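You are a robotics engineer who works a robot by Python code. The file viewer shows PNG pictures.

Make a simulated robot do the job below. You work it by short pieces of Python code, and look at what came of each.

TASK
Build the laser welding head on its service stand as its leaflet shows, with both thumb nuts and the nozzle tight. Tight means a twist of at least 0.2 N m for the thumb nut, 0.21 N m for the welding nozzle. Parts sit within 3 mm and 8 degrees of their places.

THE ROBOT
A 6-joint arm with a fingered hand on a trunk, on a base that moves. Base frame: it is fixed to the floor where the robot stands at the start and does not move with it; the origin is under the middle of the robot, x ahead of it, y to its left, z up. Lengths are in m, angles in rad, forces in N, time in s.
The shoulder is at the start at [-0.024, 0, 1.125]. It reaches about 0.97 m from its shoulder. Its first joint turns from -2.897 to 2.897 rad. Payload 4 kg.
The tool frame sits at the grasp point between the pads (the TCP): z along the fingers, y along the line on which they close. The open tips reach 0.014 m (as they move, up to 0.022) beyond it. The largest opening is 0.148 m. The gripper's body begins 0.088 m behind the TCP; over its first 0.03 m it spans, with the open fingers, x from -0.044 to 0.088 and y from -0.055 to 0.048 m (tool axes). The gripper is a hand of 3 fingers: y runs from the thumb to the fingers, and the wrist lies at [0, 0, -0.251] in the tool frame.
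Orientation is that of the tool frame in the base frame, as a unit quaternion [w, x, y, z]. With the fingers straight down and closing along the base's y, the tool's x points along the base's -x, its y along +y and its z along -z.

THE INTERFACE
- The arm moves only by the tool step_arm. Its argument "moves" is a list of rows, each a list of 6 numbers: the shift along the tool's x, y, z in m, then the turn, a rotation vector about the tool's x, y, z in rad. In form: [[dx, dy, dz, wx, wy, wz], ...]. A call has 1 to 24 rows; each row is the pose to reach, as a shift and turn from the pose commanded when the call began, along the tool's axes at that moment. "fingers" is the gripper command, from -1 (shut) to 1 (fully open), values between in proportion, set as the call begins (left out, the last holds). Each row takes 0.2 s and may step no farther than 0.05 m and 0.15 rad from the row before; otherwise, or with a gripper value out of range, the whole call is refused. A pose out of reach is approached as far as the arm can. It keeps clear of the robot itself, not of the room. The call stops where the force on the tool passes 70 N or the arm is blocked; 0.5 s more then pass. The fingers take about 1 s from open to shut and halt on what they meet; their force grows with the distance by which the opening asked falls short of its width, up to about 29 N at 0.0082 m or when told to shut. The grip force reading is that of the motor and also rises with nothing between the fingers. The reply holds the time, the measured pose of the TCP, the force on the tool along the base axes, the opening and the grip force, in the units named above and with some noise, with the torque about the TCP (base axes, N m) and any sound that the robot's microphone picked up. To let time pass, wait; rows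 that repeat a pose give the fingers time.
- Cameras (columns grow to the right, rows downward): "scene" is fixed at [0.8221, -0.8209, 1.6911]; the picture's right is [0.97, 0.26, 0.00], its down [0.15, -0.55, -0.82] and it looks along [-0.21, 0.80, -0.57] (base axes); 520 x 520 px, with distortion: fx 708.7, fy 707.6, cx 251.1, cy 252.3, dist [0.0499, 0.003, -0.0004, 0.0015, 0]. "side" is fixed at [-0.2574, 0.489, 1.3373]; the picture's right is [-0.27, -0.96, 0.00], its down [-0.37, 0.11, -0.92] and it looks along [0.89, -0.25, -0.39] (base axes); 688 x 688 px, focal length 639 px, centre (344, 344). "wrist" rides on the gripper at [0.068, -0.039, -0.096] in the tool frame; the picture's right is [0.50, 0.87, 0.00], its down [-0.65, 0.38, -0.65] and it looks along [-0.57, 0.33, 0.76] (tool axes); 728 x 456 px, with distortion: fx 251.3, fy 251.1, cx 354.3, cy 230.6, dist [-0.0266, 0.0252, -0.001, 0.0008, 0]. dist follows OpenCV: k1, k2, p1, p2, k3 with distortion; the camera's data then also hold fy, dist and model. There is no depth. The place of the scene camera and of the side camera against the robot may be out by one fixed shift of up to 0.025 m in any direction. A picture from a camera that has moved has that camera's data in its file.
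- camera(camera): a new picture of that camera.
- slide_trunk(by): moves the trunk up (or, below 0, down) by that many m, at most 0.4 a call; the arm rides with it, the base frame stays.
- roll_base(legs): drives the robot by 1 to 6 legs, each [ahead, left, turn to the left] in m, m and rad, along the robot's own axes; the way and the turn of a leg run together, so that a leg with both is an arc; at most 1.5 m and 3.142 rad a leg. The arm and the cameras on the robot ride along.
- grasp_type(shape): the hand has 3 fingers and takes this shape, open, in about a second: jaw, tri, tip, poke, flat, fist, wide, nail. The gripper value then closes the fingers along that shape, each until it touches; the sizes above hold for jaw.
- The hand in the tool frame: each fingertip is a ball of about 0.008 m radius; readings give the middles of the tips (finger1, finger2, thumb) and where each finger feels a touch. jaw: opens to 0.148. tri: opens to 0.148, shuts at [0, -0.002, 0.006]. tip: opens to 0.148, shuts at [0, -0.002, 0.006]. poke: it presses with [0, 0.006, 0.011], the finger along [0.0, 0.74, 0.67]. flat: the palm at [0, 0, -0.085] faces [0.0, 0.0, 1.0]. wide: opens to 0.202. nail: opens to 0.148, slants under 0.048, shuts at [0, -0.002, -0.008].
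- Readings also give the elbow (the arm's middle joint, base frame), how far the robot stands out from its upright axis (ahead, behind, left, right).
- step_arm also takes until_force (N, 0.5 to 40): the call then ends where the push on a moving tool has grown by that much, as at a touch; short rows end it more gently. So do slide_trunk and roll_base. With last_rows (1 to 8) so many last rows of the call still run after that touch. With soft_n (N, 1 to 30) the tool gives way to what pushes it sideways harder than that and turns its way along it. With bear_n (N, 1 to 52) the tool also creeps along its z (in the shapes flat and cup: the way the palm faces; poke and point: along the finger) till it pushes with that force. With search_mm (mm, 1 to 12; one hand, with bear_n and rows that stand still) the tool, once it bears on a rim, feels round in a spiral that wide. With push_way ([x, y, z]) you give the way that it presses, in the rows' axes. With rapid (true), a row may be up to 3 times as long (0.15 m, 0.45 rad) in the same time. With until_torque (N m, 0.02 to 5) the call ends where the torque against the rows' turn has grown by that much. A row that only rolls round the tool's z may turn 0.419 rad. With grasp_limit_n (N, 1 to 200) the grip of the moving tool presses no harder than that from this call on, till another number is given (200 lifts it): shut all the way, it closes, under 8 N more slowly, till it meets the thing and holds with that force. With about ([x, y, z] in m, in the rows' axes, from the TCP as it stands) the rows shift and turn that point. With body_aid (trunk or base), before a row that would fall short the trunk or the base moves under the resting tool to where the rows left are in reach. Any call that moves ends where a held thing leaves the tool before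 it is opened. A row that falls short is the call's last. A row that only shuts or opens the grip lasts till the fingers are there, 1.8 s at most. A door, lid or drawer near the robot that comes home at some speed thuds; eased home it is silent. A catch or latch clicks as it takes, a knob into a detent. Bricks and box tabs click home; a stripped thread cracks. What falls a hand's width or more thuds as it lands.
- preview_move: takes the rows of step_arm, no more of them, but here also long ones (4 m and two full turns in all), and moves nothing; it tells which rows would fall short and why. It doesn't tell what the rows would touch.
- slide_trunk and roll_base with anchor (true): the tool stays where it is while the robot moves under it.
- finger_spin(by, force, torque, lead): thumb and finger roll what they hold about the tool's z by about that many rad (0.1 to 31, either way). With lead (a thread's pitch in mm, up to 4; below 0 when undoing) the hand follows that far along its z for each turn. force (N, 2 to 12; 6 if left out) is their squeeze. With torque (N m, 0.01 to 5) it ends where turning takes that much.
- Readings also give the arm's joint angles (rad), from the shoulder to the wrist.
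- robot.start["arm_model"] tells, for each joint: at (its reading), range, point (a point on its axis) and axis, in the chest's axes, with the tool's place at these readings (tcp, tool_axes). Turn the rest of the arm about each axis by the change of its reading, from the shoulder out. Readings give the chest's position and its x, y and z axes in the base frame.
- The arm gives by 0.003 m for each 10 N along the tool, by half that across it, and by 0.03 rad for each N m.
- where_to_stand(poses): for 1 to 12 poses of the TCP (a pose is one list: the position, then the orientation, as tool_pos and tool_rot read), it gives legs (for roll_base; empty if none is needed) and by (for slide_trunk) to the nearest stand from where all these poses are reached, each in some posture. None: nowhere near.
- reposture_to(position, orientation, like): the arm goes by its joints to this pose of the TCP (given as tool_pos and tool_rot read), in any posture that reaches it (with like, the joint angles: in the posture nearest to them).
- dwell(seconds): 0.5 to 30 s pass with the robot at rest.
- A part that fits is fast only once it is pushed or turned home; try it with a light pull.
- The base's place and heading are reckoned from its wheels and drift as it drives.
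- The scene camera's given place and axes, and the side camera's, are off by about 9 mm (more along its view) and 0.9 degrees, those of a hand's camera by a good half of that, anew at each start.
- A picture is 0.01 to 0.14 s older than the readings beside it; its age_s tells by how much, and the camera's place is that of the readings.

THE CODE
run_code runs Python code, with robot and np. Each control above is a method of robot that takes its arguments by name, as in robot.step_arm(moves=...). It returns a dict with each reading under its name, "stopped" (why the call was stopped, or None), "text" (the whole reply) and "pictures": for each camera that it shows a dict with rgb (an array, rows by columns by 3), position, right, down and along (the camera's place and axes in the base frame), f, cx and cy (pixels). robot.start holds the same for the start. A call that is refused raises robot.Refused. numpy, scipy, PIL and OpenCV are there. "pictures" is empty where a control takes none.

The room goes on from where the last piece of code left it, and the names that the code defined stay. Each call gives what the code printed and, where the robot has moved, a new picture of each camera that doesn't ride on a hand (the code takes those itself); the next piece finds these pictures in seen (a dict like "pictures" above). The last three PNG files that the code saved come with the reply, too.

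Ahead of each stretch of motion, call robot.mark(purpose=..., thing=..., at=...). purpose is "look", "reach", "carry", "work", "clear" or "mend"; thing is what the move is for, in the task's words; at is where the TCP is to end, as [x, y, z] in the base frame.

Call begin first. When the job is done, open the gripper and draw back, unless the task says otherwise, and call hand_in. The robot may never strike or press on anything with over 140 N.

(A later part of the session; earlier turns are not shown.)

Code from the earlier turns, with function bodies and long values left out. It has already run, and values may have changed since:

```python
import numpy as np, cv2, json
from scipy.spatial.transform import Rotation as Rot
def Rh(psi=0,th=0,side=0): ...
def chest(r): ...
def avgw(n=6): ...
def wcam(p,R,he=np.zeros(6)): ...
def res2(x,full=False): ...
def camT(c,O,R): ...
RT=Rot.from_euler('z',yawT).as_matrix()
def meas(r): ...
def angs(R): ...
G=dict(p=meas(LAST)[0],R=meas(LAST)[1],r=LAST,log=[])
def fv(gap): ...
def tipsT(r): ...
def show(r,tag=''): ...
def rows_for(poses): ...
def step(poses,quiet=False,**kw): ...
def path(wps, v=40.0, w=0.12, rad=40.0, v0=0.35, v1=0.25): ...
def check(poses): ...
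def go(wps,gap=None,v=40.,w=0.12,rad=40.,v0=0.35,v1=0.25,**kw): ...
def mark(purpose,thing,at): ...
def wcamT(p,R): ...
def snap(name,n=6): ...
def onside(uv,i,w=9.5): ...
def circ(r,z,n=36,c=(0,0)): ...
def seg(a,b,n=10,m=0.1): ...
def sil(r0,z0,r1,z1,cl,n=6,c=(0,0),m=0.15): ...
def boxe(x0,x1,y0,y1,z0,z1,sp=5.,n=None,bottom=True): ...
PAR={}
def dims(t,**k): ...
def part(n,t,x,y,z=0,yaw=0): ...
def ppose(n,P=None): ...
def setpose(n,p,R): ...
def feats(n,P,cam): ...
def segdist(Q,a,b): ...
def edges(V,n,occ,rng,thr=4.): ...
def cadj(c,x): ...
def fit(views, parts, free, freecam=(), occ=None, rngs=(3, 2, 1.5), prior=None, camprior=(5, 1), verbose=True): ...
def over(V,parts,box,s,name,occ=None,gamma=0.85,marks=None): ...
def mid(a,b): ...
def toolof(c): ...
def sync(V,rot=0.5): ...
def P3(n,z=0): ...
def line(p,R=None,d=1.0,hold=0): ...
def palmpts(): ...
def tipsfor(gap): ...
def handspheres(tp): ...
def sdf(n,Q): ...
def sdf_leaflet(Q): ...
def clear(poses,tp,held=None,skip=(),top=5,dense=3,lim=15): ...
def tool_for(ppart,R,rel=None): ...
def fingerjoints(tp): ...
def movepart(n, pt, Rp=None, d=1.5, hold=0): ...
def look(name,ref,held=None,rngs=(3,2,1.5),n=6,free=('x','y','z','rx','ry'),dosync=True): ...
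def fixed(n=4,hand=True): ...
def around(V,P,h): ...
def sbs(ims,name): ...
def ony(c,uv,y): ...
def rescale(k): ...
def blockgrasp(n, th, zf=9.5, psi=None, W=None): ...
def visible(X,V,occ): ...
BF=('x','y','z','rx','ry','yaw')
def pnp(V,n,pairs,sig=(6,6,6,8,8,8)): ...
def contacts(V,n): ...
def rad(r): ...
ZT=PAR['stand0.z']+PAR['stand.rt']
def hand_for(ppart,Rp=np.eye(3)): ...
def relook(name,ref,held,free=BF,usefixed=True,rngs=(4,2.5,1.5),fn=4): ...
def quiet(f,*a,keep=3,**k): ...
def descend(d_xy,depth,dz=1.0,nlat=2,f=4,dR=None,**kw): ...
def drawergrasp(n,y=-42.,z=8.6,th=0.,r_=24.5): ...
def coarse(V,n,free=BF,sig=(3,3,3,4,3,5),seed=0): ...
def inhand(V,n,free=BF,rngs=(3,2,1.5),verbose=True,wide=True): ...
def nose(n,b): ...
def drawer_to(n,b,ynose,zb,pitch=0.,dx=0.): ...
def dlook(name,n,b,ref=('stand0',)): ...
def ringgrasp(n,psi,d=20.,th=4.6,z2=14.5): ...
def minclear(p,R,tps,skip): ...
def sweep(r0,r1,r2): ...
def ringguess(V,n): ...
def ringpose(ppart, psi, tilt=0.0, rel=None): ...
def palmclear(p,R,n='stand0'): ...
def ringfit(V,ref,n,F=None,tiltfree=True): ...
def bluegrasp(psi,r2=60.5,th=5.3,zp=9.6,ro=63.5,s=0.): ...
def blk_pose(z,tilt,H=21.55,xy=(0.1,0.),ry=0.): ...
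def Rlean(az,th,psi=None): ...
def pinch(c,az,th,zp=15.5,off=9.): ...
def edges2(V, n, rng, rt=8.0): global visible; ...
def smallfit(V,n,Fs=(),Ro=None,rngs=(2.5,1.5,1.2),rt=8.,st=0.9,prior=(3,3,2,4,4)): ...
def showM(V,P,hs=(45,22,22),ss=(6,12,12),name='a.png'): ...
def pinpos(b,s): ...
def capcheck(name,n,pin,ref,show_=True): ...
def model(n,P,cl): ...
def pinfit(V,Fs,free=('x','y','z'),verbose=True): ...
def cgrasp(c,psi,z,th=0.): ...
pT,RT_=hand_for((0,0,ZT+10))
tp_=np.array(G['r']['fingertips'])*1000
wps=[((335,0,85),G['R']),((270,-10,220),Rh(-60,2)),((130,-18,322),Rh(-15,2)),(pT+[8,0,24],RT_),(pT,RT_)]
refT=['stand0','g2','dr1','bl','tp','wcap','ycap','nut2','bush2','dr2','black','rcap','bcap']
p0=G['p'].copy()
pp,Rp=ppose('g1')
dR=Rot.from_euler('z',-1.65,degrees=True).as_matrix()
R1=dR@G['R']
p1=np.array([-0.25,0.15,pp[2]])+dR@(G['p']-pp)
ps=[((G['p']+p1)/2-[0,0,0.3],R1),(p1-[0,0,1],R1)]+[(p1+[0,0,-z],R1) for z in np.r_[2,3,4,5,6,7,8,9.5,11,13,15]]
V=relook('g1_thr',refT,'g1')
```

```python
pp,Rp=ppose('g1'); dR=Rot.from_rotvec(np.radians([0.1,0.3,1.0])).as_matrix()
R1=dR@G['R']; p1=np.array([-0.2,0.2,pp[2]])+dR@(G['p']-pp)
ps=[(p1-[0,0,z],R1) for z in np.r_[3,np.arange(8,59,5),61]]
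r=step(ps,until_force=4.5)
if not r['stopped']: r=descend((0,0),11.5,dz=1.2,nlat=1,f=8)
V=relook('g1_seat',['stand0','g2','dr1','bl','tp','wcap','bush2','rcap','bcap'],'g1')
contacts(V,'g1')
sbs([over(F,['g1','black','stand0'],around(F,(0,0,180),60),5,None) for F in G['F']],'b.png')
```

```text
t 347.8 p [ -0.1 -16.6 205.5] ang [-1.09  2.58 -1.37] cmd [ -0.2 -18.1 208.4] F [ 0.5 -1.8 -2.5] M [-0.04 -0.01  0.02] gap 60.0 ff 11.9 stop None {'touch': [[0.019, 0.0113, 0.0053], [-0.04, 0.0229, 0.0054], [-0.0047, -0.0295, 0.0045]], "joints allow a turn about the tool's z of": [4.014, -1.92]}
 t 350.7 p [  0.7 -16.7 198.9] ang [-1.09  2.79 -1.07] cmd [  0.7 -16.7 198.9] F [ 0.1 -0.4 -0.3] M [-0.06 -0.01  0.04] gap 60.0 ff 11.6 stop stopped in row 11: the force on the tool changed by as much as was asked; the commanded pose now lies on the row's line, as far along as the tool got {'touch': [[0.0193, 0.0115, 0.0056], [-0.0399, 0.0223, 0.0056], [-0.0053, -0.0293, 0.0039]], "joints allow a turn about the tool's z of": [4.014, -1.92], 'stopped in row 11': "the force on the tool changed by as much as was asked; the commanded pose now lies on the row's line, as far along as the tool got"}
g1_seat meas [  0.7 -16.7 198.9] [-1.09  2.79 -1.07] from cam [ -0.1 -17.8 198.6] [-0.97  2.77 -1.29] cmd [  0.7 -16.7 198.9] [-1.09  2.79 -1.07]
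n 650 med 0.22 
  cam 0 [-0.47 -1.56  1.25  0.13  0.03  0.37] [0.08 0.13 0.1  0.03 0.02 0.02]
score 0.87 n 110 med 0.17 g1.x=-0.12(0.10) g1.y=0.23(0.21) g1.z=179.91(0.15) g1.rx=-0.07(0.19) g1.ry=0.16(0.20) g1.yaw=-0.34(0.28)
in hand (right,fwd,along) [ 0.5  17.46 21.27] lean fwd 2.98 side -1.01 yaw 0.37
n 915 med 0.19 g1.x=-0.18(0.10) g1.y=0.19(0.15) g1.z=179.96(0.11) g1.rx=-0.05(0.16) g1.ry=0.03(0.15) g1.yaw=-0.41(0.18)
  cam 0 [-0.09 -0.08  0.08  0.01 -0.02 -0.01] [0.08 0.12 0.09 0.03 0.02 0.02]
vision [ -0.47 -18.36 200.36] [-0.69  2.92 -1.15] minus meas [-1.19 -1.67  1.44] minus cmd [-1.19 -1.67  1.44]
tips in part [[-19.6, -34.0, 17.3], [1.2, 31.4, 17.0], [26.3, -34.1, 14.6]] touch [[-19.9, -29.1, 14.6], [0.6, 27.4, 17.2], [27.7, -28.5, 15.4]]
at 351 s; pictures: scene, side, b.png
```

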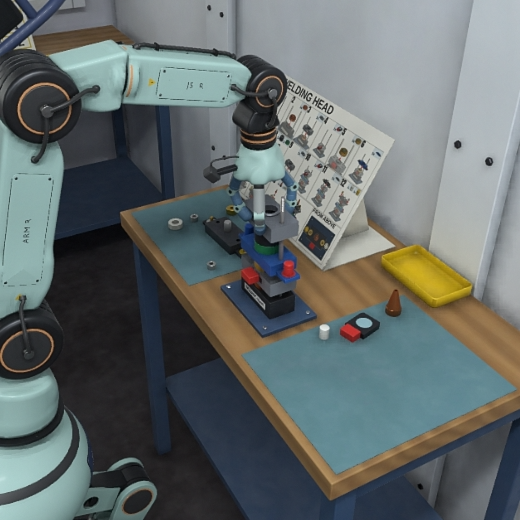

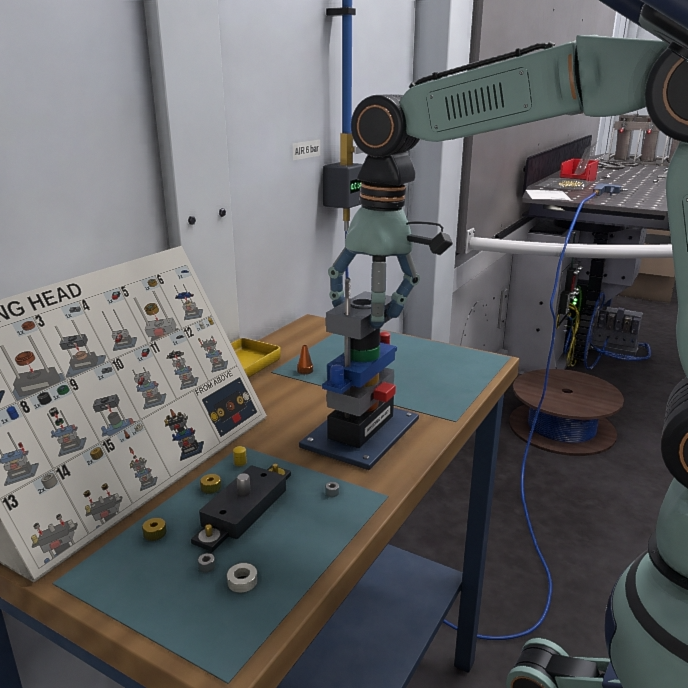

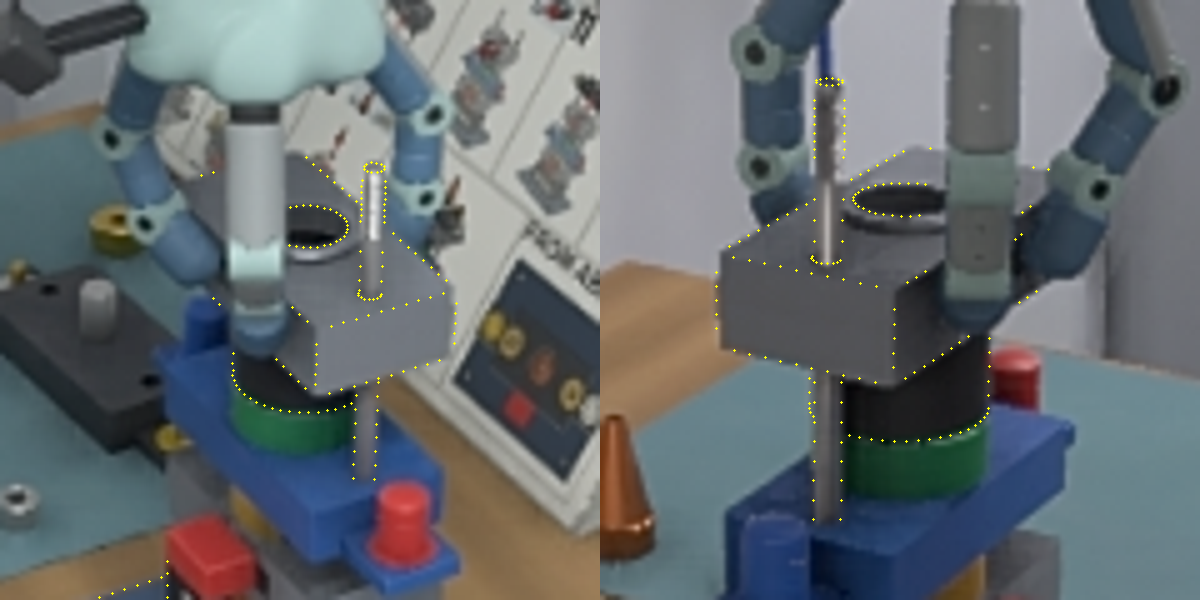

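```python
p0,R0=G['p'].copy(),G['R'].copy(); G.pop('rel',None)
mark('clear','grey block',p0+[0,-85,33])
r=step([(p0+[0,0,0.5],R0)]*4,fingers=fv(112),grasp_limit_n=200); print(rad(r))
for p,R,rr in G['log']:
    if 66<rr['t']<97.5: print(rr['t'],p.round(1),angs(R),rr['finger_gap'],rr['finger_force'],rad(rr),[t is not None for t in rr.get('touch',[])],(np.array(rr['force'])@RT).round(1),bool(rr['stopped']),rr.get('heard'))
pg,Rg=drawergrasp('dr2',y=-41.5,z=9.3); print(pg,angs(Rg),clear([(pg+[0,0,30],Rg),(pg,Rg)],48,top=6))
p0=G['p'].copy()
wps=[(p0+[0,-1,34],R0),(p0+[0,-88,34],R0),((150,-110,215),Rh(-40)),((215,-10,150),Rh(-120)),(pg+[8,-4,70],Rg),(pg+[0,0,45],Rg),(pg+[0,0,24],Rg)]
ps=path(wps,rad=25,w=0.13); print(check(ps)); print(clear(ps[:8],112,top=4,lim=30),'|',clear(ps[7:],60,top=4,lim=30), ps[7][0])
```

```text
t 352.4 p [ -1.3 -16.9 197.7] ang [-1.09  2.93 -1.25] cmd [ -0.5 -18.4 200.9] F [-0.4  0.1  0.4] M [0.01 0.01 0.02] gap 114.2 ff 0.2 stop None {'mean force': [-0.04, 0.1, -0.07], "joints allow a turn about the tool's z of": [4.014, -1.92]}
[[64.1, -0.6, 5.1], [64.0, -0.2, 5.5], [64.0, -0.1, 6.7]]
68.5 [ -3.3 -20.   91.4] [-4.33  9.79 -0.19] 0.0521 13.3 [[17.6, -7.3, 2.8], [51.1, -0.4, 7.2], [26.0, 0.4, 4.1]] [True, True, True] [-0.6 -0.9 -2.5] False None
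71.3 [ -1.8 -18.7  81.5] [-4.52  9.87 -0.53] 0.0534 12.7 [[17.3, -7.9, 2.3], [51.1, -0.4, 7.2], [26.0, 0.7, 3.0]] [True, True, True] [ 0.3  0.3 -2.2] True None
72.9 [ -3.7 -19.9  83.2] [-4.39  9.88 -0.57] 0.0993 0.0 [[57.2, -1.3, 5.7], [58.1, -0.4, 4.5], [56.8, -0.4, 5.4]] [] [0.2 0.4 0.9] False None
74.7 [  35.2 -107.5  121.2] [-27.63   4.56  -0.71] 0.0993 0.1 [[57.1, 0.3, 4.3], [56.4, 0.8, 4.4], [56.8, -0.4, 5.4]] [] [-0.4 -0.1  0.2] False None
78.7 [175.3 -76.8  56.6] [-156.29    0.      0.  ] 0.0474 0.0 [[31.1, 0.4, 6.0], [31.0, -0.5, 6.6], [31.9, 0.0, 6.1]] [] [-0.3 -0.4 -0.1] False None
80.2 [175.1 -76.4  15.3] [-156.29    0.      0.  ] 0.0474 0.1 [[31.1, 0.4, 6.0], [31.0, -0.5, 6.6], [31.9, 0.0, 6.1]] [] [0.3 0.9 0.4] False None
81.9 [175.4 -75.7  14.6] [-156.08   -0.16   -0.24] 0.0324 13.4 [[22.7, 4.7, 4.1], [7.2, -0.1, -2.1], [23.4, -0.7, 5.7]] [True, True, True] [ 0.5  0.1 -0.3] False None
83.2 [175.4 -75.7  26.6] [-156.08   -0.16   -0.24] 0.0318 14.3 [[24.5, -0.0, 5.0], [5.2, -0.1, -3.0], [23.6, -0.2, 6.3]] [True, False, True] [ 0.2  0.5 -1.2] False None
85.9 [  -0.6 -108.8   85.1] [179.86  -2.43  -0.03] 0.0318 13.6 [[24.5, -0.0, 5.0], [5.2, -0.1, -3.0], [23.6, -0.2, 6.3]] [True, False, True] [-0.6 -0.1 -0.8] False None
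86.6 [  -0.5 -106.    84.5] [-179.74   -4.57   -0.38] 0.0318 13.9 [[24.5, -0.0, 5.0], [5.2, -0.1, -3.0], [23.6, -0.2, 6.3]] [True, False, True] [-0.5  0.2 -0.7] False None
89.2 [ -0.5 -90.9  84.4] [-179.79   -4.47   -0.38] 0.0318 13.9 [[24.5, -0.0, 5.0], [5.2, -0.1, -3.0], [23.6, -0.2, 6.3]] [True, False, True] [-0.4 -0.9  0. ] False None
93.4 [  0.6 -50.3  84.9] [179.96  -4.81  -0.48] 0.0319 14.0 [[24.1, 1.3, 5.8], [5.2, -0.1, -3.0], [24.2, 0.3, 4.8]] [True, False, True] [-1.6 -3.9  1.9] True None
95.9 [ -0.6 -72.7  88.9] [-180.     -4.69   -0.54] 0.0402 0.1 [[28.7, -0.3, 6.2], [22.6, -1.0, 3.7], [26.7, -0.2, 5.0]] [] [-0.4 -0.2 -0.4] False None
97.0 [  19.7 -121.2  105.7] [-174.72   -2.69   -0.09] 0.0414 0.1 [[28.7, -0.3, 6.2], [28.5, -0.8, 5.9], [27.7, -0.3, 5.2]] [] [ 0.1 -0.9  0. ] False None
[161.2831  68.4771  15.3   ] [-166.2    0.     0. ] t0-mat 1.3@1; t1-mat 1.3@1; t2-mat 1.3@1; t0-dr2 2.5@1; t2-dr2 2.5@1; d2-dr2 3.9@1
{'n': 29, 'err': np.float64(0.0), 'margin': array([2.41, 1.15, 0.71, 2.76, 0.64, 1.47]), 'q6': np.float64(1.06), 'dq': np.float64(0.16), 'end': array([0.27, 0.35, 1.52, 0.06, 1.06, 1.53])}
t1-g1 9.3@0; d1-g1 12.0@0; t0-g1 13.9@0; t2-g1 14.8@0 | t2-dr2 17.3@21; t0-dr2 17.3@21; t1-wcap 20.8@21; d2-dr2 24.6@21 [ 111.9825 -109.0795  220.0184]
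at 352 s; pictures: scene, side
```

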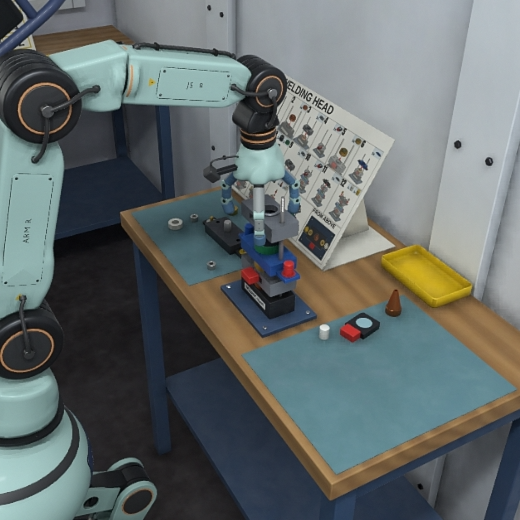

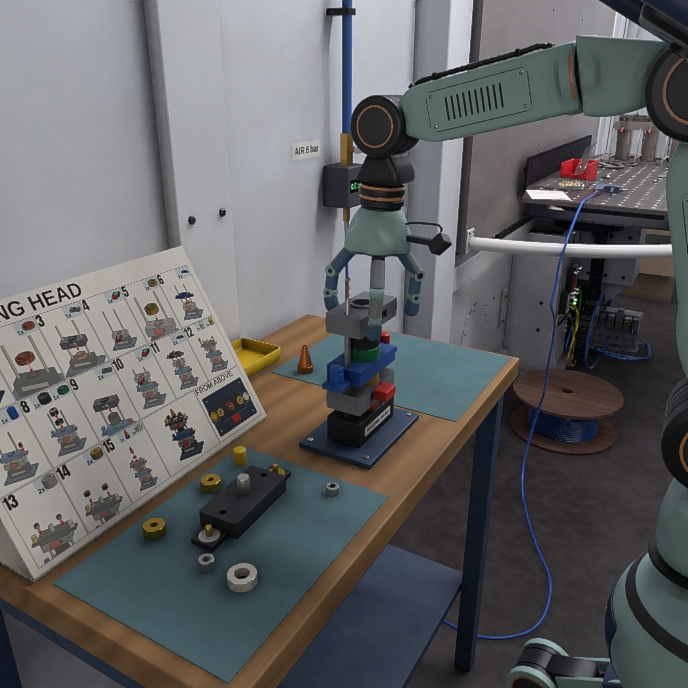

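```python
r=step(ps[:8],quiet=True); assert not r['stopped']
mark('reach','drawer',pg)
r=step(ps[8:],fingers=fv(48))
refd=['dr2','wcap','noz','stand0']
V=look('dr2_h',refd)
G['F']=fixed(6)
fit([(V,['dr2'])]+[(F,['dr2']) for F in G['F']],None,['dr2.x','dr2.y','dr2.yaw'],rngs=(2,1.5,1.2))
fit([(F,['g1']) for F in G['F']],None,['g1.'+a for a in BF],rngs=(2,1.5,1.2))
over(V,refd,(0,0,728,456),1.6,'a.png')
sbs([over(F,['bl','green','black','g1'],around(F,(0,0,170),55),5.5,None) for F in G['F']],'b.png')
```

```text
t 359.1 p [161.2  69.6  37.6] ang [-166.17   -0.     -0.16] cmd [161.3  68.5  39.3] F [ 0.2 -0.5  0.4] M [ 0.01 -0.02 -0.01] gap 48.1 ff 0.1 stop None {"joints allow a turn about the tool's z of": [1.396, -4.538]}
dr2_h meas [161.2  69.6  37.6] [-166.17   -0.     -0.16] from cam [160.6  69.9  38.3] [-166.13    0.04   -0.17] cmd [161.3  68.5  39.3] [-166.2    0.     0. ]
n 96 med 0.26 
  cam 0 [-2.43 -0.19 -0.54  0.12 -0.14  0.35] [0.59 0.53 0.48 0.27 0.21 0.09]
vision [159.34  69.1   38.11] [-165.82   -0.07   -0.28] minus meas [-1.85 -0.47  0.49] minus cmd [-1.94  0.62 -1.19]
n 172 med 0.32 dr2.x=149.28(0.06) dr2.y=120.77(0.06) dr2.yaw=13.80(0.17)
n 350 med 0.12 g1.x=-0.73(0.24) g1.y=0.81(0.18) g1.z=179.78(0.11) g1.rx=-0.09(0.28) g1.ry=0.00(0.19) g1.yaw=-0.03(0.24)
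at 359 s; pictures: scene, side, a.png, b.png
```

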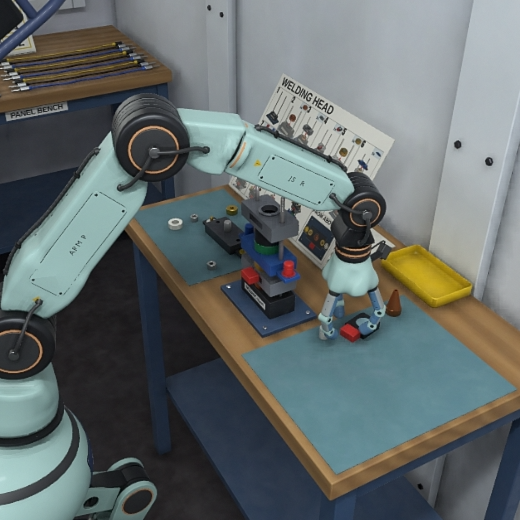

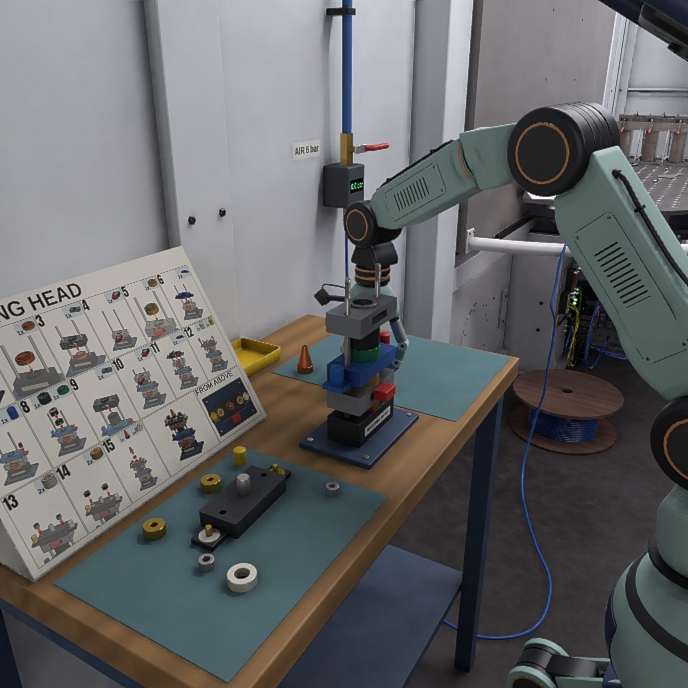

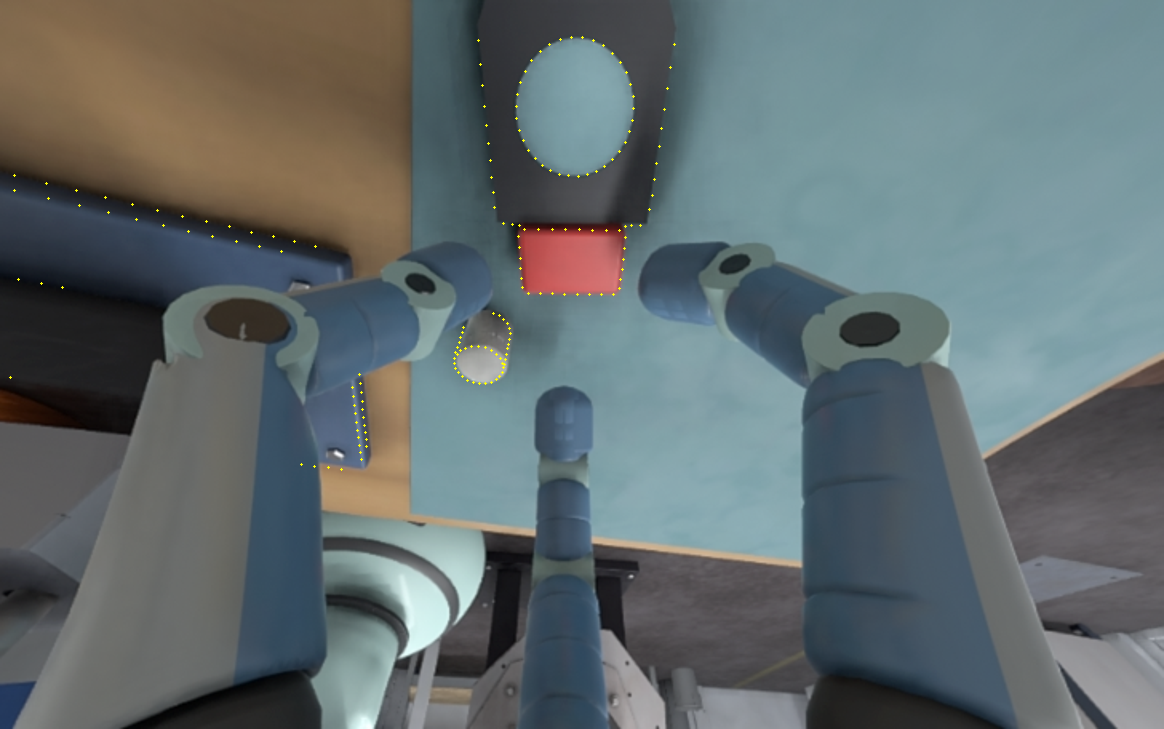

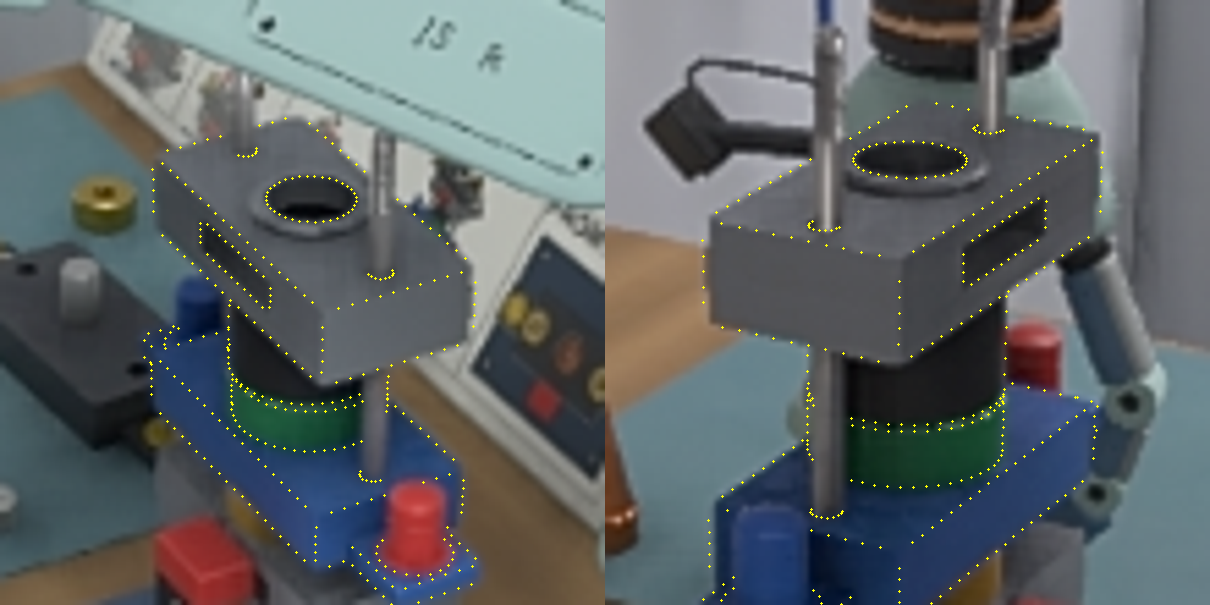

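```python
pg,Rg=drawergrasp('dr2',y=-41.0,z=9.6)
d=pg-G['p']; print(d); d[:2]*=0.75
p0=G['p'].copy()
ps=[(p0+[d[0]*a,d[1]*a,d[2]*b],G['R']) for a,b in ((0.6,0.1),(1,0.35),(1,0.6),(1,0.82),(1,0.94),(1,1))]
r=step(ps,until_force=3)
V=look('dr2_g',refd,rngs=(4,3,2,1.5)); fit([(V,['dr2'])],None,['dr2.x','dr2.y','dr2.yaw'],rngs=(2,1.5,1.2)); contacts(V,'dr2'); d=drawergrasp('dr2',y=-41.0,z=9.6)[0]-G['p']; print(d)
over(V,refd,(0,0,728,456),1.6,'a.png')
```

```text
[  2.6337  -0.0378 -22.5141]
 t 360.7 p [164.   67.8  14.5] ang [-166.17   -0.08   -0.24] cmd [161.3  69.1  15.6] F [-0.4  1.1  0.3] M [-0.01  0.03  0.  ] gap 48.1 ff 0.1 stop None {"joints allow a turn about the tool's z of": [1.396, -4.538]}
dr2_g meas [164.   67.8  14.5] [-166.17   -0.08   -0.24] from cam [165.1  68.3  13.6] [-166.14    0.08   -0.25] cmd [161.3  69.1  15.6] [-165.99   -0.03   -0.2 ]
n 169 med 0.18 
  cam 0 [-0.07 -0.55  1.18  0.09  0.27 -0.16] [0.27 0.27 0.21 0.16 0.15 0.05]
vision [161.94  68.19  15.99] [-166.26   -0.16    0.01] minus meas [-2.1   0.43  1.46] minus cmd [ 0.62 -0.88  0.39]
n 85 med 0.12 dr2.x=149.28(0.04) dr2.y=120.77(0.04) dr2.yaw=13.45(0.14)
tips in part [[27.6, -37.8, 10.2], [-0.0, -85.7, 9.8], [-27.7, -38.7, 9.7]] touch []
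[-0.2711  0.7915 -0.3893]
at 361 s; pictures: scene, side, a.png
```

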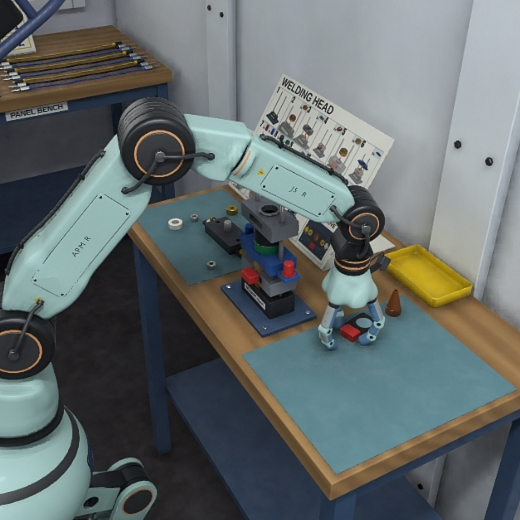

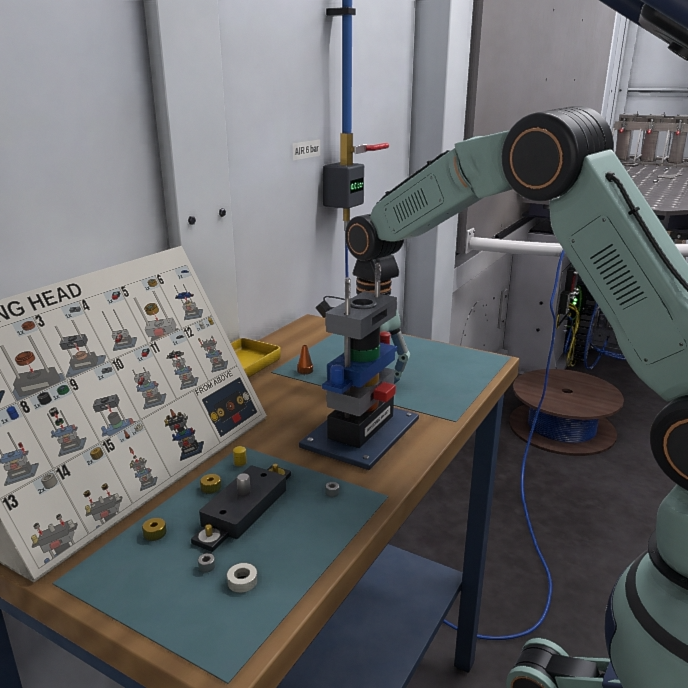

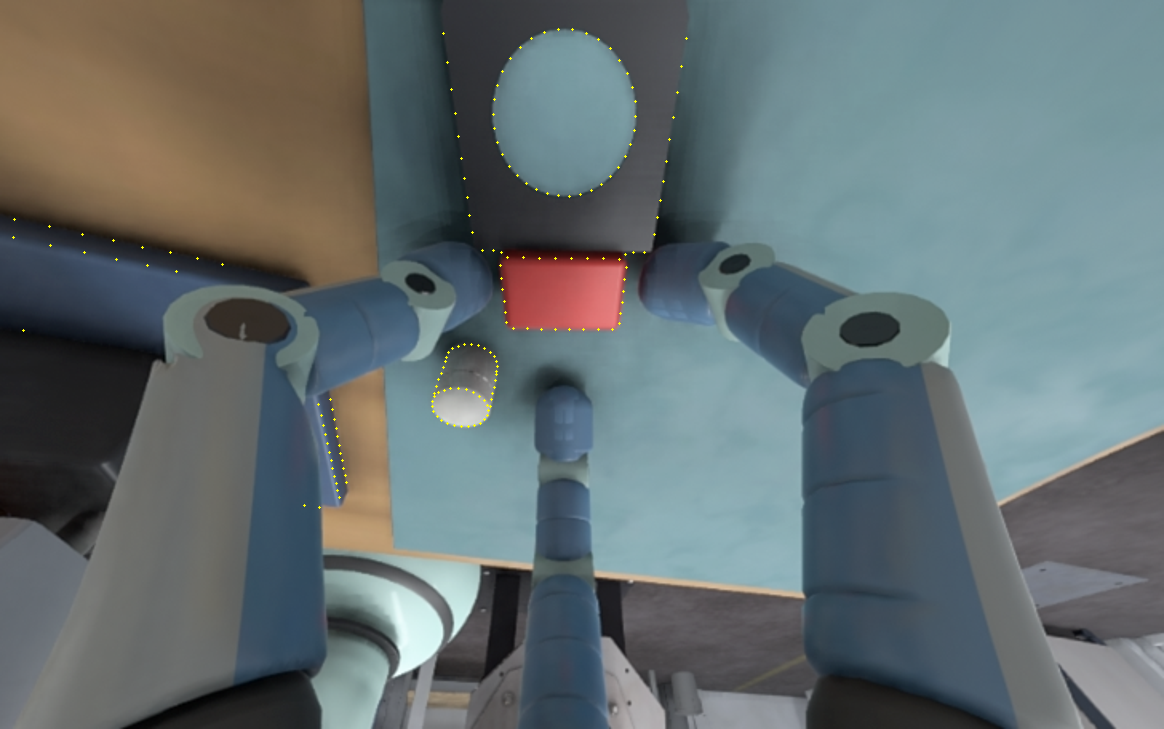

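```python
p0=G['p'].copy()
r=step([(p0+[-0.1,0.5,-0.5],G['R'])]+[(p0+[-0.1,0.5,-1.0],G['R'])]*5,fingers=fv(22),grasp_limit_n=14); print(rad(r))
p,R=G['p'],G['R']; pp,Rp=ppose('dr2'); G['rel']=(R.T@(pp-p),R.T@Rp)
mark('carry','drawer',[0,-52,203])
p0=G['p'].copy()
r=step([(p0+[0,0,z],G['R']) for z in (1.5,5,10,14,14)]); print(rad(r))
V=snap('dr2_l'); V['cam']=wcamT(G['p'],G['R']); inhand(V,'dr2'); contacts(V,'dr2')
over(V,['dr2'],(200,0,520,270),3.3,'a.png')
```

```text
t 362.6 p [163.2  70.   14.2] ang [-166.17   -0.08   -0.24] cmd [161.8  68.7  15. ] F [ 0.4 -0.6  0. ] M [ 0.04  0.   -0.04] gap 27.8 ff 14.1 stop None {'mean force': [-0.27, 0.02, -0.05], 'touch': [[0.0163, 0.011, 0.0055], [0.0012, -0.0001, -0.0012], [0.0018, -0.0166, 0.0061]], "joints allow a turn about the tool's z of": [1.396, -4.538]}
[[23.3, 4.8, 5.3], [5.9, -0.4, -1.2], [22.4, -0.6, 6.0]]
 t 364.0 p [163.4  69.5  27.4] ang [-166.17   -0.08   -0.24] cmd [161.8  68.7  29. ] F [-0.1  0.2 -1.1] M [-0.01  0.01 -0.01] gap 28.0 ff 14.0 stop None {'touch': [[0.0198, 0.0094, 0.0062], None, [0.0026, -0.018, 0.0051]], "joints allow a turn about the tool's z of": [1.396, -4.538]}
[[25.3, 1.4, 5.9], [4.4, -0.6, -0.7], [22.4, -0.6, 6.0]]
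dr2_l meas [163.4  69.5  27.4] [-166.17   -0.08   -0.24] from cam [166.   68.5  27.9] [-166.16    0.11   -0.19] cmd [161.8  68.7  29. ] [-166.18   -0.09   -0.11]
score 0.79 n 72 med 0.1 dr2.x=151.28(0.13) dr2.y=118.63(0.11) dr2.z=12.36(0.24) dr2.rx=-2.42(0.54) dr2.ry=0.10(0.87) dr2.yaw=14.37(0.24)
in hand (right,fwd,along) [ -1.64 -50.99  16.71] lean fwd -2.41 side -0.79 yaw -179.46
tips in part [[20.5, -40.2, 9.4], [-1.8, -56.0, 15.0], [-21.9, -40.5, 8.7]] touch [[15.9, -39.1, 9.1], None, [-16.5, -40.0, 9.7]]
at 364 s; pictures: scene, side, a.png
```

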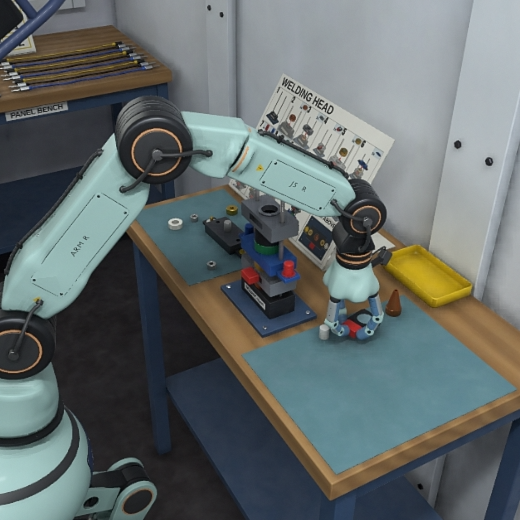

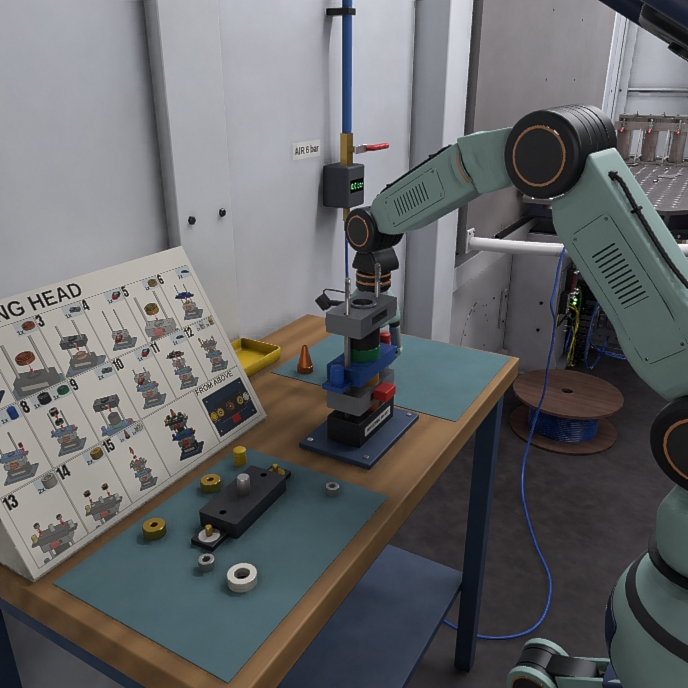

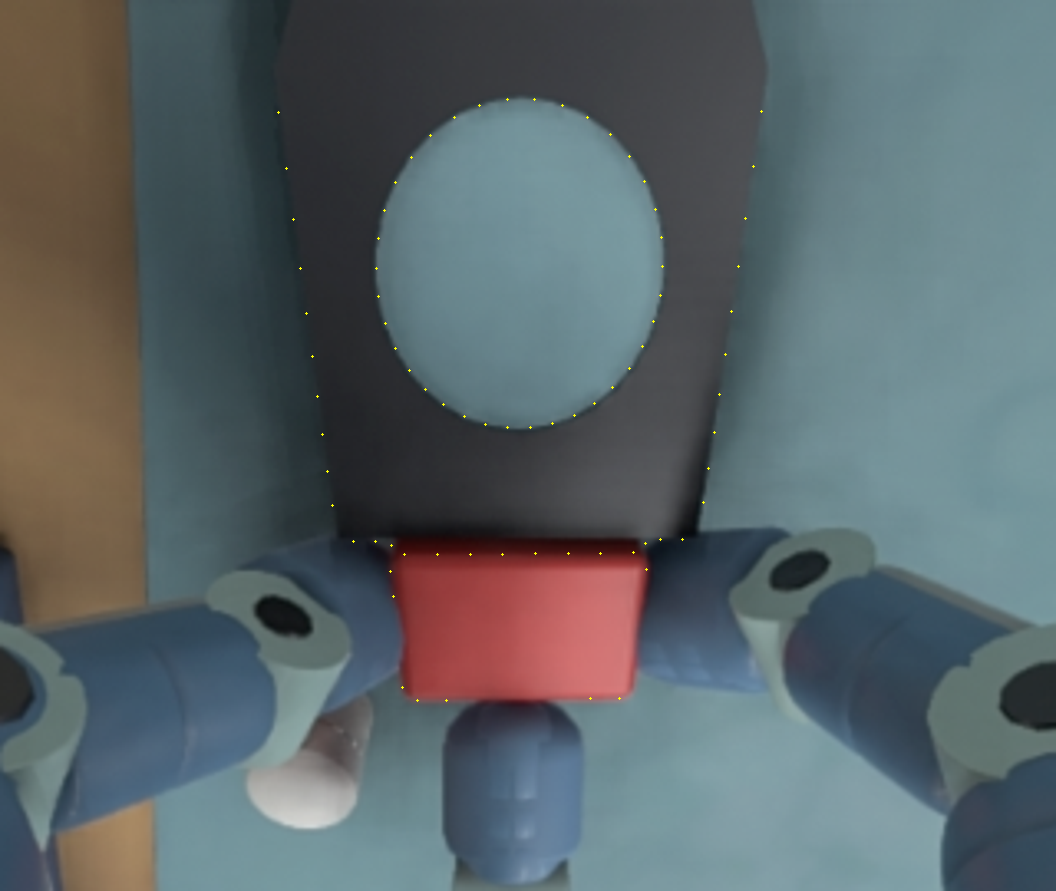

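```python
pp,Rp=drawer_to('dr2','g1',-35,9.7,pitch=0.8); pH,RH=hand_for(pp,Rp); print(pH.round(1),angs(RH))
tp_=np.array(G['r']['fingertips'])*1000
wps=[((166,60,75),G['R']),((175,-85,185),RH),((90,-132,206),RH),(pH+[0,-22,0.5],RH),(pH,RH)]
ps=path(wps,v=36,rad=30); print(check(ps)); print(clear(ps,tp_,held='dr2',top=5,lim=30))
r=go(wps,v=36,rad=30)
V=dlook('dr2_h1','dr2','g1',ref=('stand0',))
over(V,['dr2','g1','stand0'],(0,0,728,456),1.6,'a.png')
sbs([over(F,['g1','dr2'],around(F,(0,-45,195),50),6,None) for F in G['F']],'b.png')
```

```text
[  -3.1 -108.5  203.1] [179.4   -3.12  -0.78]
{'n': 15, 'err': np.float64(0.0), 'margin': array([2.42, 1.08, 0.57, 2.75, 0.75, 0.8 ]), 'q6': np.float64(1.03), 'dq': np.float64(0.15), 'end': array([-0.11, -0.32,  1.94, -0.04,  1.25,  2.19])}
HELD-g1 6.9@14; HELD-black 13.5@14; t2-wcap 18.6@0; HELD-wcap 19.9@0; d2-wcap 22.5@0
 t 367.5 p [  -0.1 -107.3  203.9] ang [179.49  -2.87  -0.58] cmd [  -3.1 -108.5  203.1] F [ 0.2  0.2 -1.2] M [-0.04  0.01  0.03] gap 27.7 ff 13.8 stop None {'touch': [[0.0193, 0.0092, 0.0059], [0.0032, -0.0002, -0.0011], [0.0018, -0.0179, 0.006]], "joints allow a turn about the tool's z of": [0.698, -5.061]}
dr2_h1 meas [  -0.1 -107.3  203.9] [179.49  -2.87  -0.58] from cam [  -0.2 -106.7  202.7] [179.57  -2.89  -0.7 ] cmd [  -3.1 -108.5  203.1] [179.4   -3.12  -0.78]
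in hand (right,fwd,along) [ -1.69 -50.67  18.14] lean fwd -4.58 side 0.22 yaw -179.23
n 195 med 0.16 dr2.x=-0.57(0.37) dr2.y=-55.82(0.26) dr2.z=189.43(0.18) dr2.rx=-1.73(0.33) dr2.ry=-0.04(0.54) dr2.yaw=0.24(0.27)
  cam 0 [ 0.44  1.64  1.49 -0.28  0.13  0.22] [0.5  0.4  0.26 0.1  0.11 0.18]
vision [  -2.67 -107.33  204.95] [179.63  -2.84  -0.65] minus meas [-2.59 -0.05  1.02] minus cmd [0.47 1.18 1.81]
nose in block: x 0.08 y -33.97 bottom [8.91 8.93] top [19.24 19.26] (slot 8.95..20.65)
at 367 s; pictures: scene, side, a.png, b.png
```

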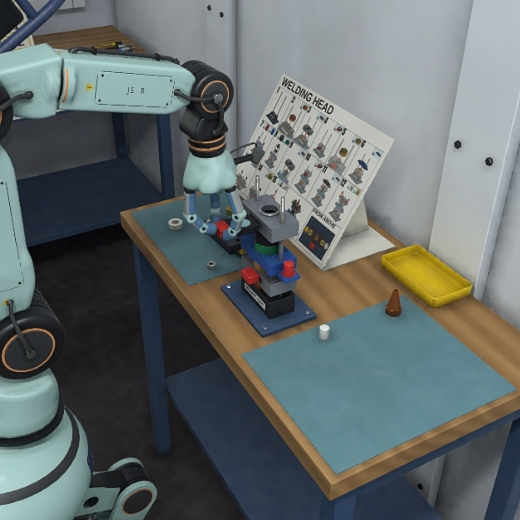

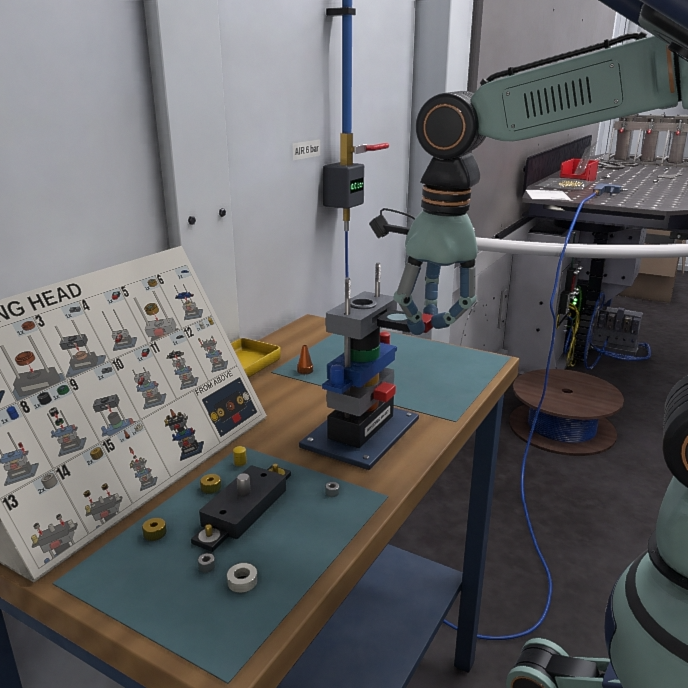

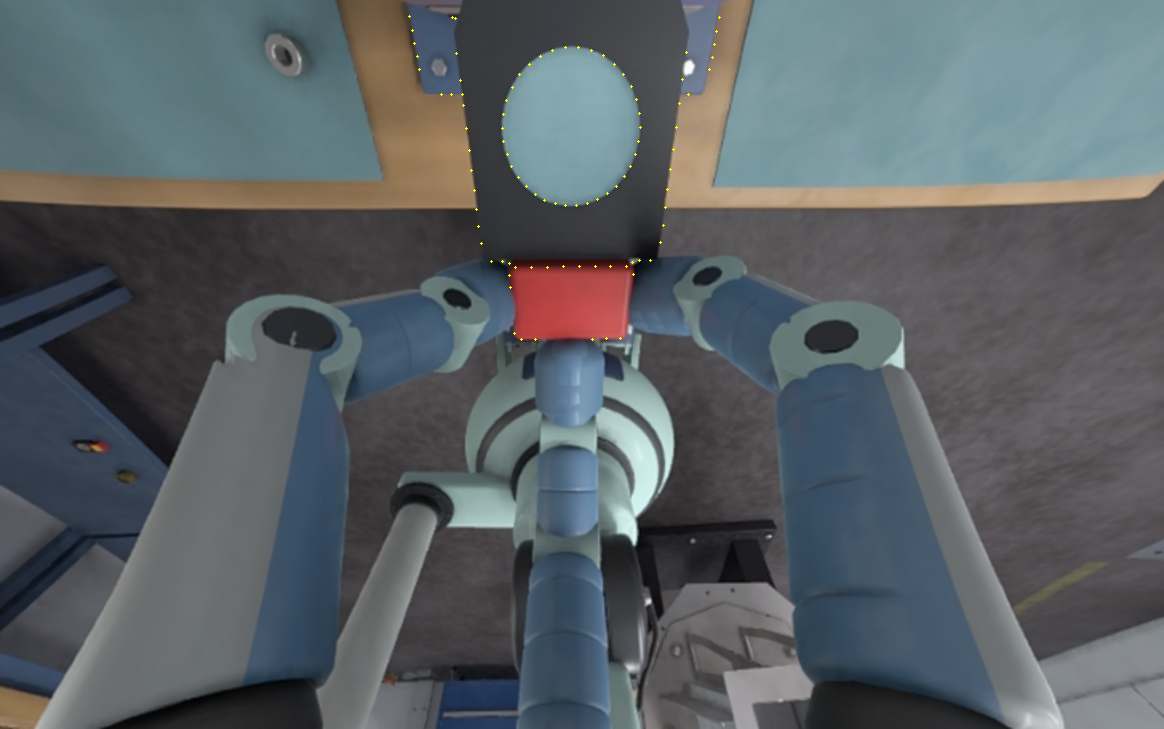

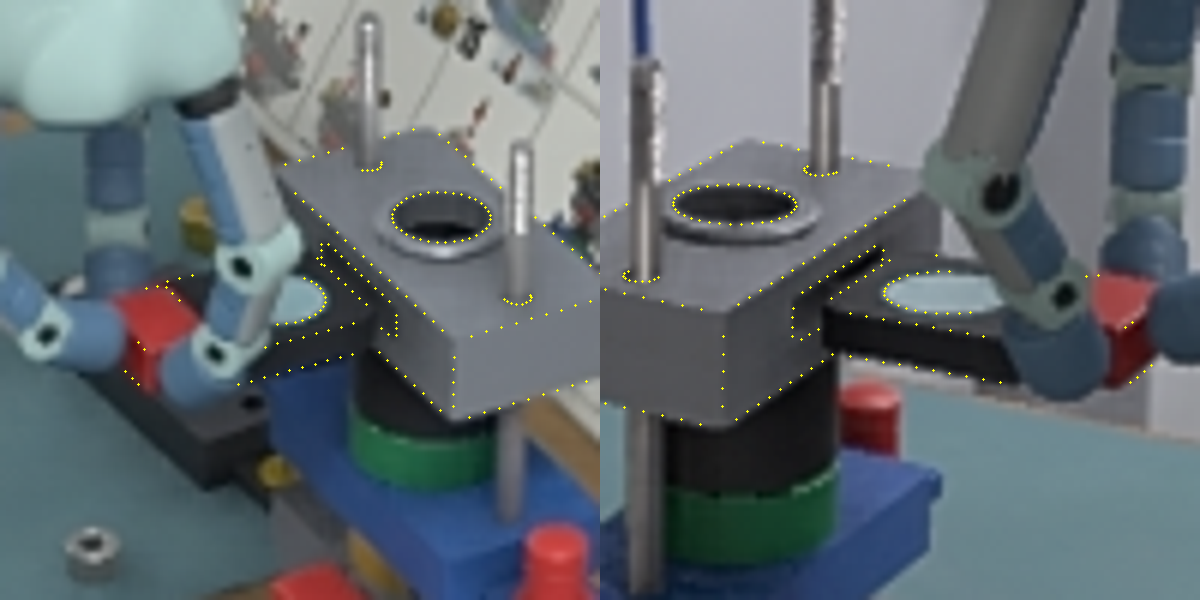

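```python
pp,Rp=drawer_to('dr2','g1',-31.5,9.8,pitch=0.3)
r=step(movepart('dr2',pp,Rp,d=1.3),until_force=3)
V=dlook('dr2_h2','dr2','g1',ref=('stand0',))
```

```text
t 368.4 p [  -0.4 -104.9  200.6] ang [179.15  -4.75  -0.54] cmd [  -3.1 -105.2  203.3] F [ 1.4  0.9 -0.3] M [-0.04 -0.01  0.03] gap 27.7 ff 13.6 stop None {'touch': [[0.0194, 0.0088, 0.0059], [0.0031, 0.0, -0.0003], [0.0017, -0.0181, 0.0069]], "joints allow a turn about the tool's z of": [0.698, -5.061]}
dr2_h2 meas [  -0.4 -104.9  200.6] [179.15  -4.75  -0.54] from cam [   0.7 -105.6  200.4] [179.19  -4.69  -0.81] cmd [  -3.1 -105.2  203.3] [179.27  -4.83  -0.61]
in hand (right,fwd,along) [ -1.66 -50.66  18.16] lean fwd -4.63 side 0.04 yaw -179.21
n 199 med 0.14 dr2.x=-0.39(0.37) dr2.y=-52.62(0.24) dr2.z=188.58(0.17) dr2.rx=-0.05(0.31) dr2.ry=-0.37(0.54) dr2.yaw=-0.08(0.27)
  cam 0 [ 0.23  0.85 -0.88 -0.12 -0.01  0.03] [0.49 0.38 0.25 0.1  0.11 0.18]
vision [  -2.82 -104.55  202.56] [179.3   -4.72  -0.63] minus meas [-2.43  0.33  1.94] minus cmd [ 0.28  0.65 -0.76]
nose in block: x 0.35 y -30.91 bottom [8.58 8.88] top [18.92 19.21] (slot 8.95..20.65)
at 368 s; pictures: scene, side
```

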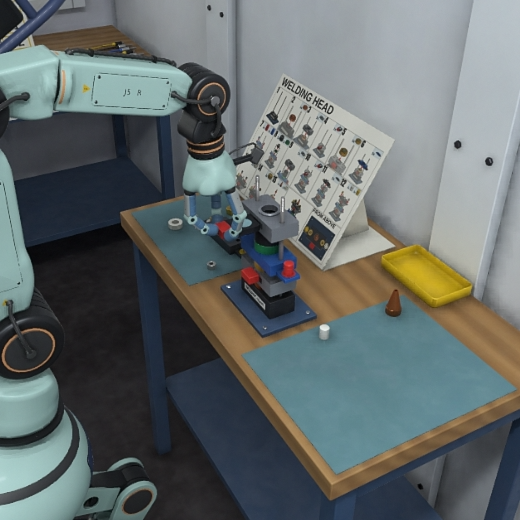

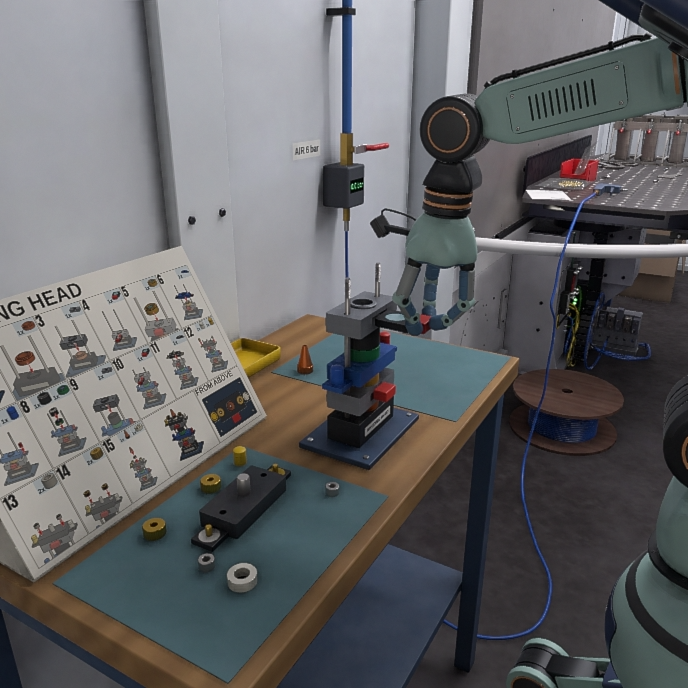

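```python
p0=G['p'].copy()
r=step([(p0+[-0.1,0.3,0.9],G['R'])]+[(p0+[-0.2,y,0.9],G['R']) for y in (1,2,3,4,5,6.5,8,10,12,14)],until_force=3)
V=dlook('dr2_in','dr2','g1',ref=('stand0',))
sbs([over(F,['g1','dr2'],around(F,(0,-45,195),50),6,None) for F in G['F']],'b.png')
```

```text
t 371.1 p [ -1.6 -90.1 201. ] ang [179.15  -4.68  -0.63] cmd [ -3.  -90.6 203.5] F [ 0.3  0.7 -0.2] M [-0.01  0.01 -0.02] gap 27.1 ff 14.0 stop None {'touch': [[0.0188, 0.0086, 0.0063], None, [0.002, -0.0189, 0.0063]], "joints allow a turn about the tool's z of": [0.698, -5.061]}
dr2_in meas [ -1.6 -90.1 201. ] [179.15  -4.68  -0.63] from cam [  0.8 -90.3 201.2] [179.2   -4.61  -0.71] cmd [ -3.  -90.6 203.5] [179.25  -4.74  -0.64]
in hand (right,fwd,along) [ -1.48 -50.94  18.08] lean fwd -3.81 side 0.74 yaw -179.41
n 206 med 0.16 dr2.x=-1.14(0.24) dr2.y=-37.65(0.10) dr2.z=189.16(0.18) dr2.rx=0.75(0.35) dr2.ry=-0.90(0.49) dr2.yaw=-0.05(0.21)
  cam 0 [-0.46  1.12 -0.6  -0.25 -0.02  0.15] [0.37 0.15 0.24 0.08 0.1  0.04]
vision [ -3.29 -89.86 203.14] [179.4   -4.48  -0.66] minus meas [-1.66  0.26  2.11] minus cmd [-0.27  0.69 -0.33]
nose in block: x -0.47 y -16.02 bottom [ 9.3  10.01] top [19.63 20.34] (slot 8.95..20.65)
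at 371 s; pictures: scene, side, b.png
```

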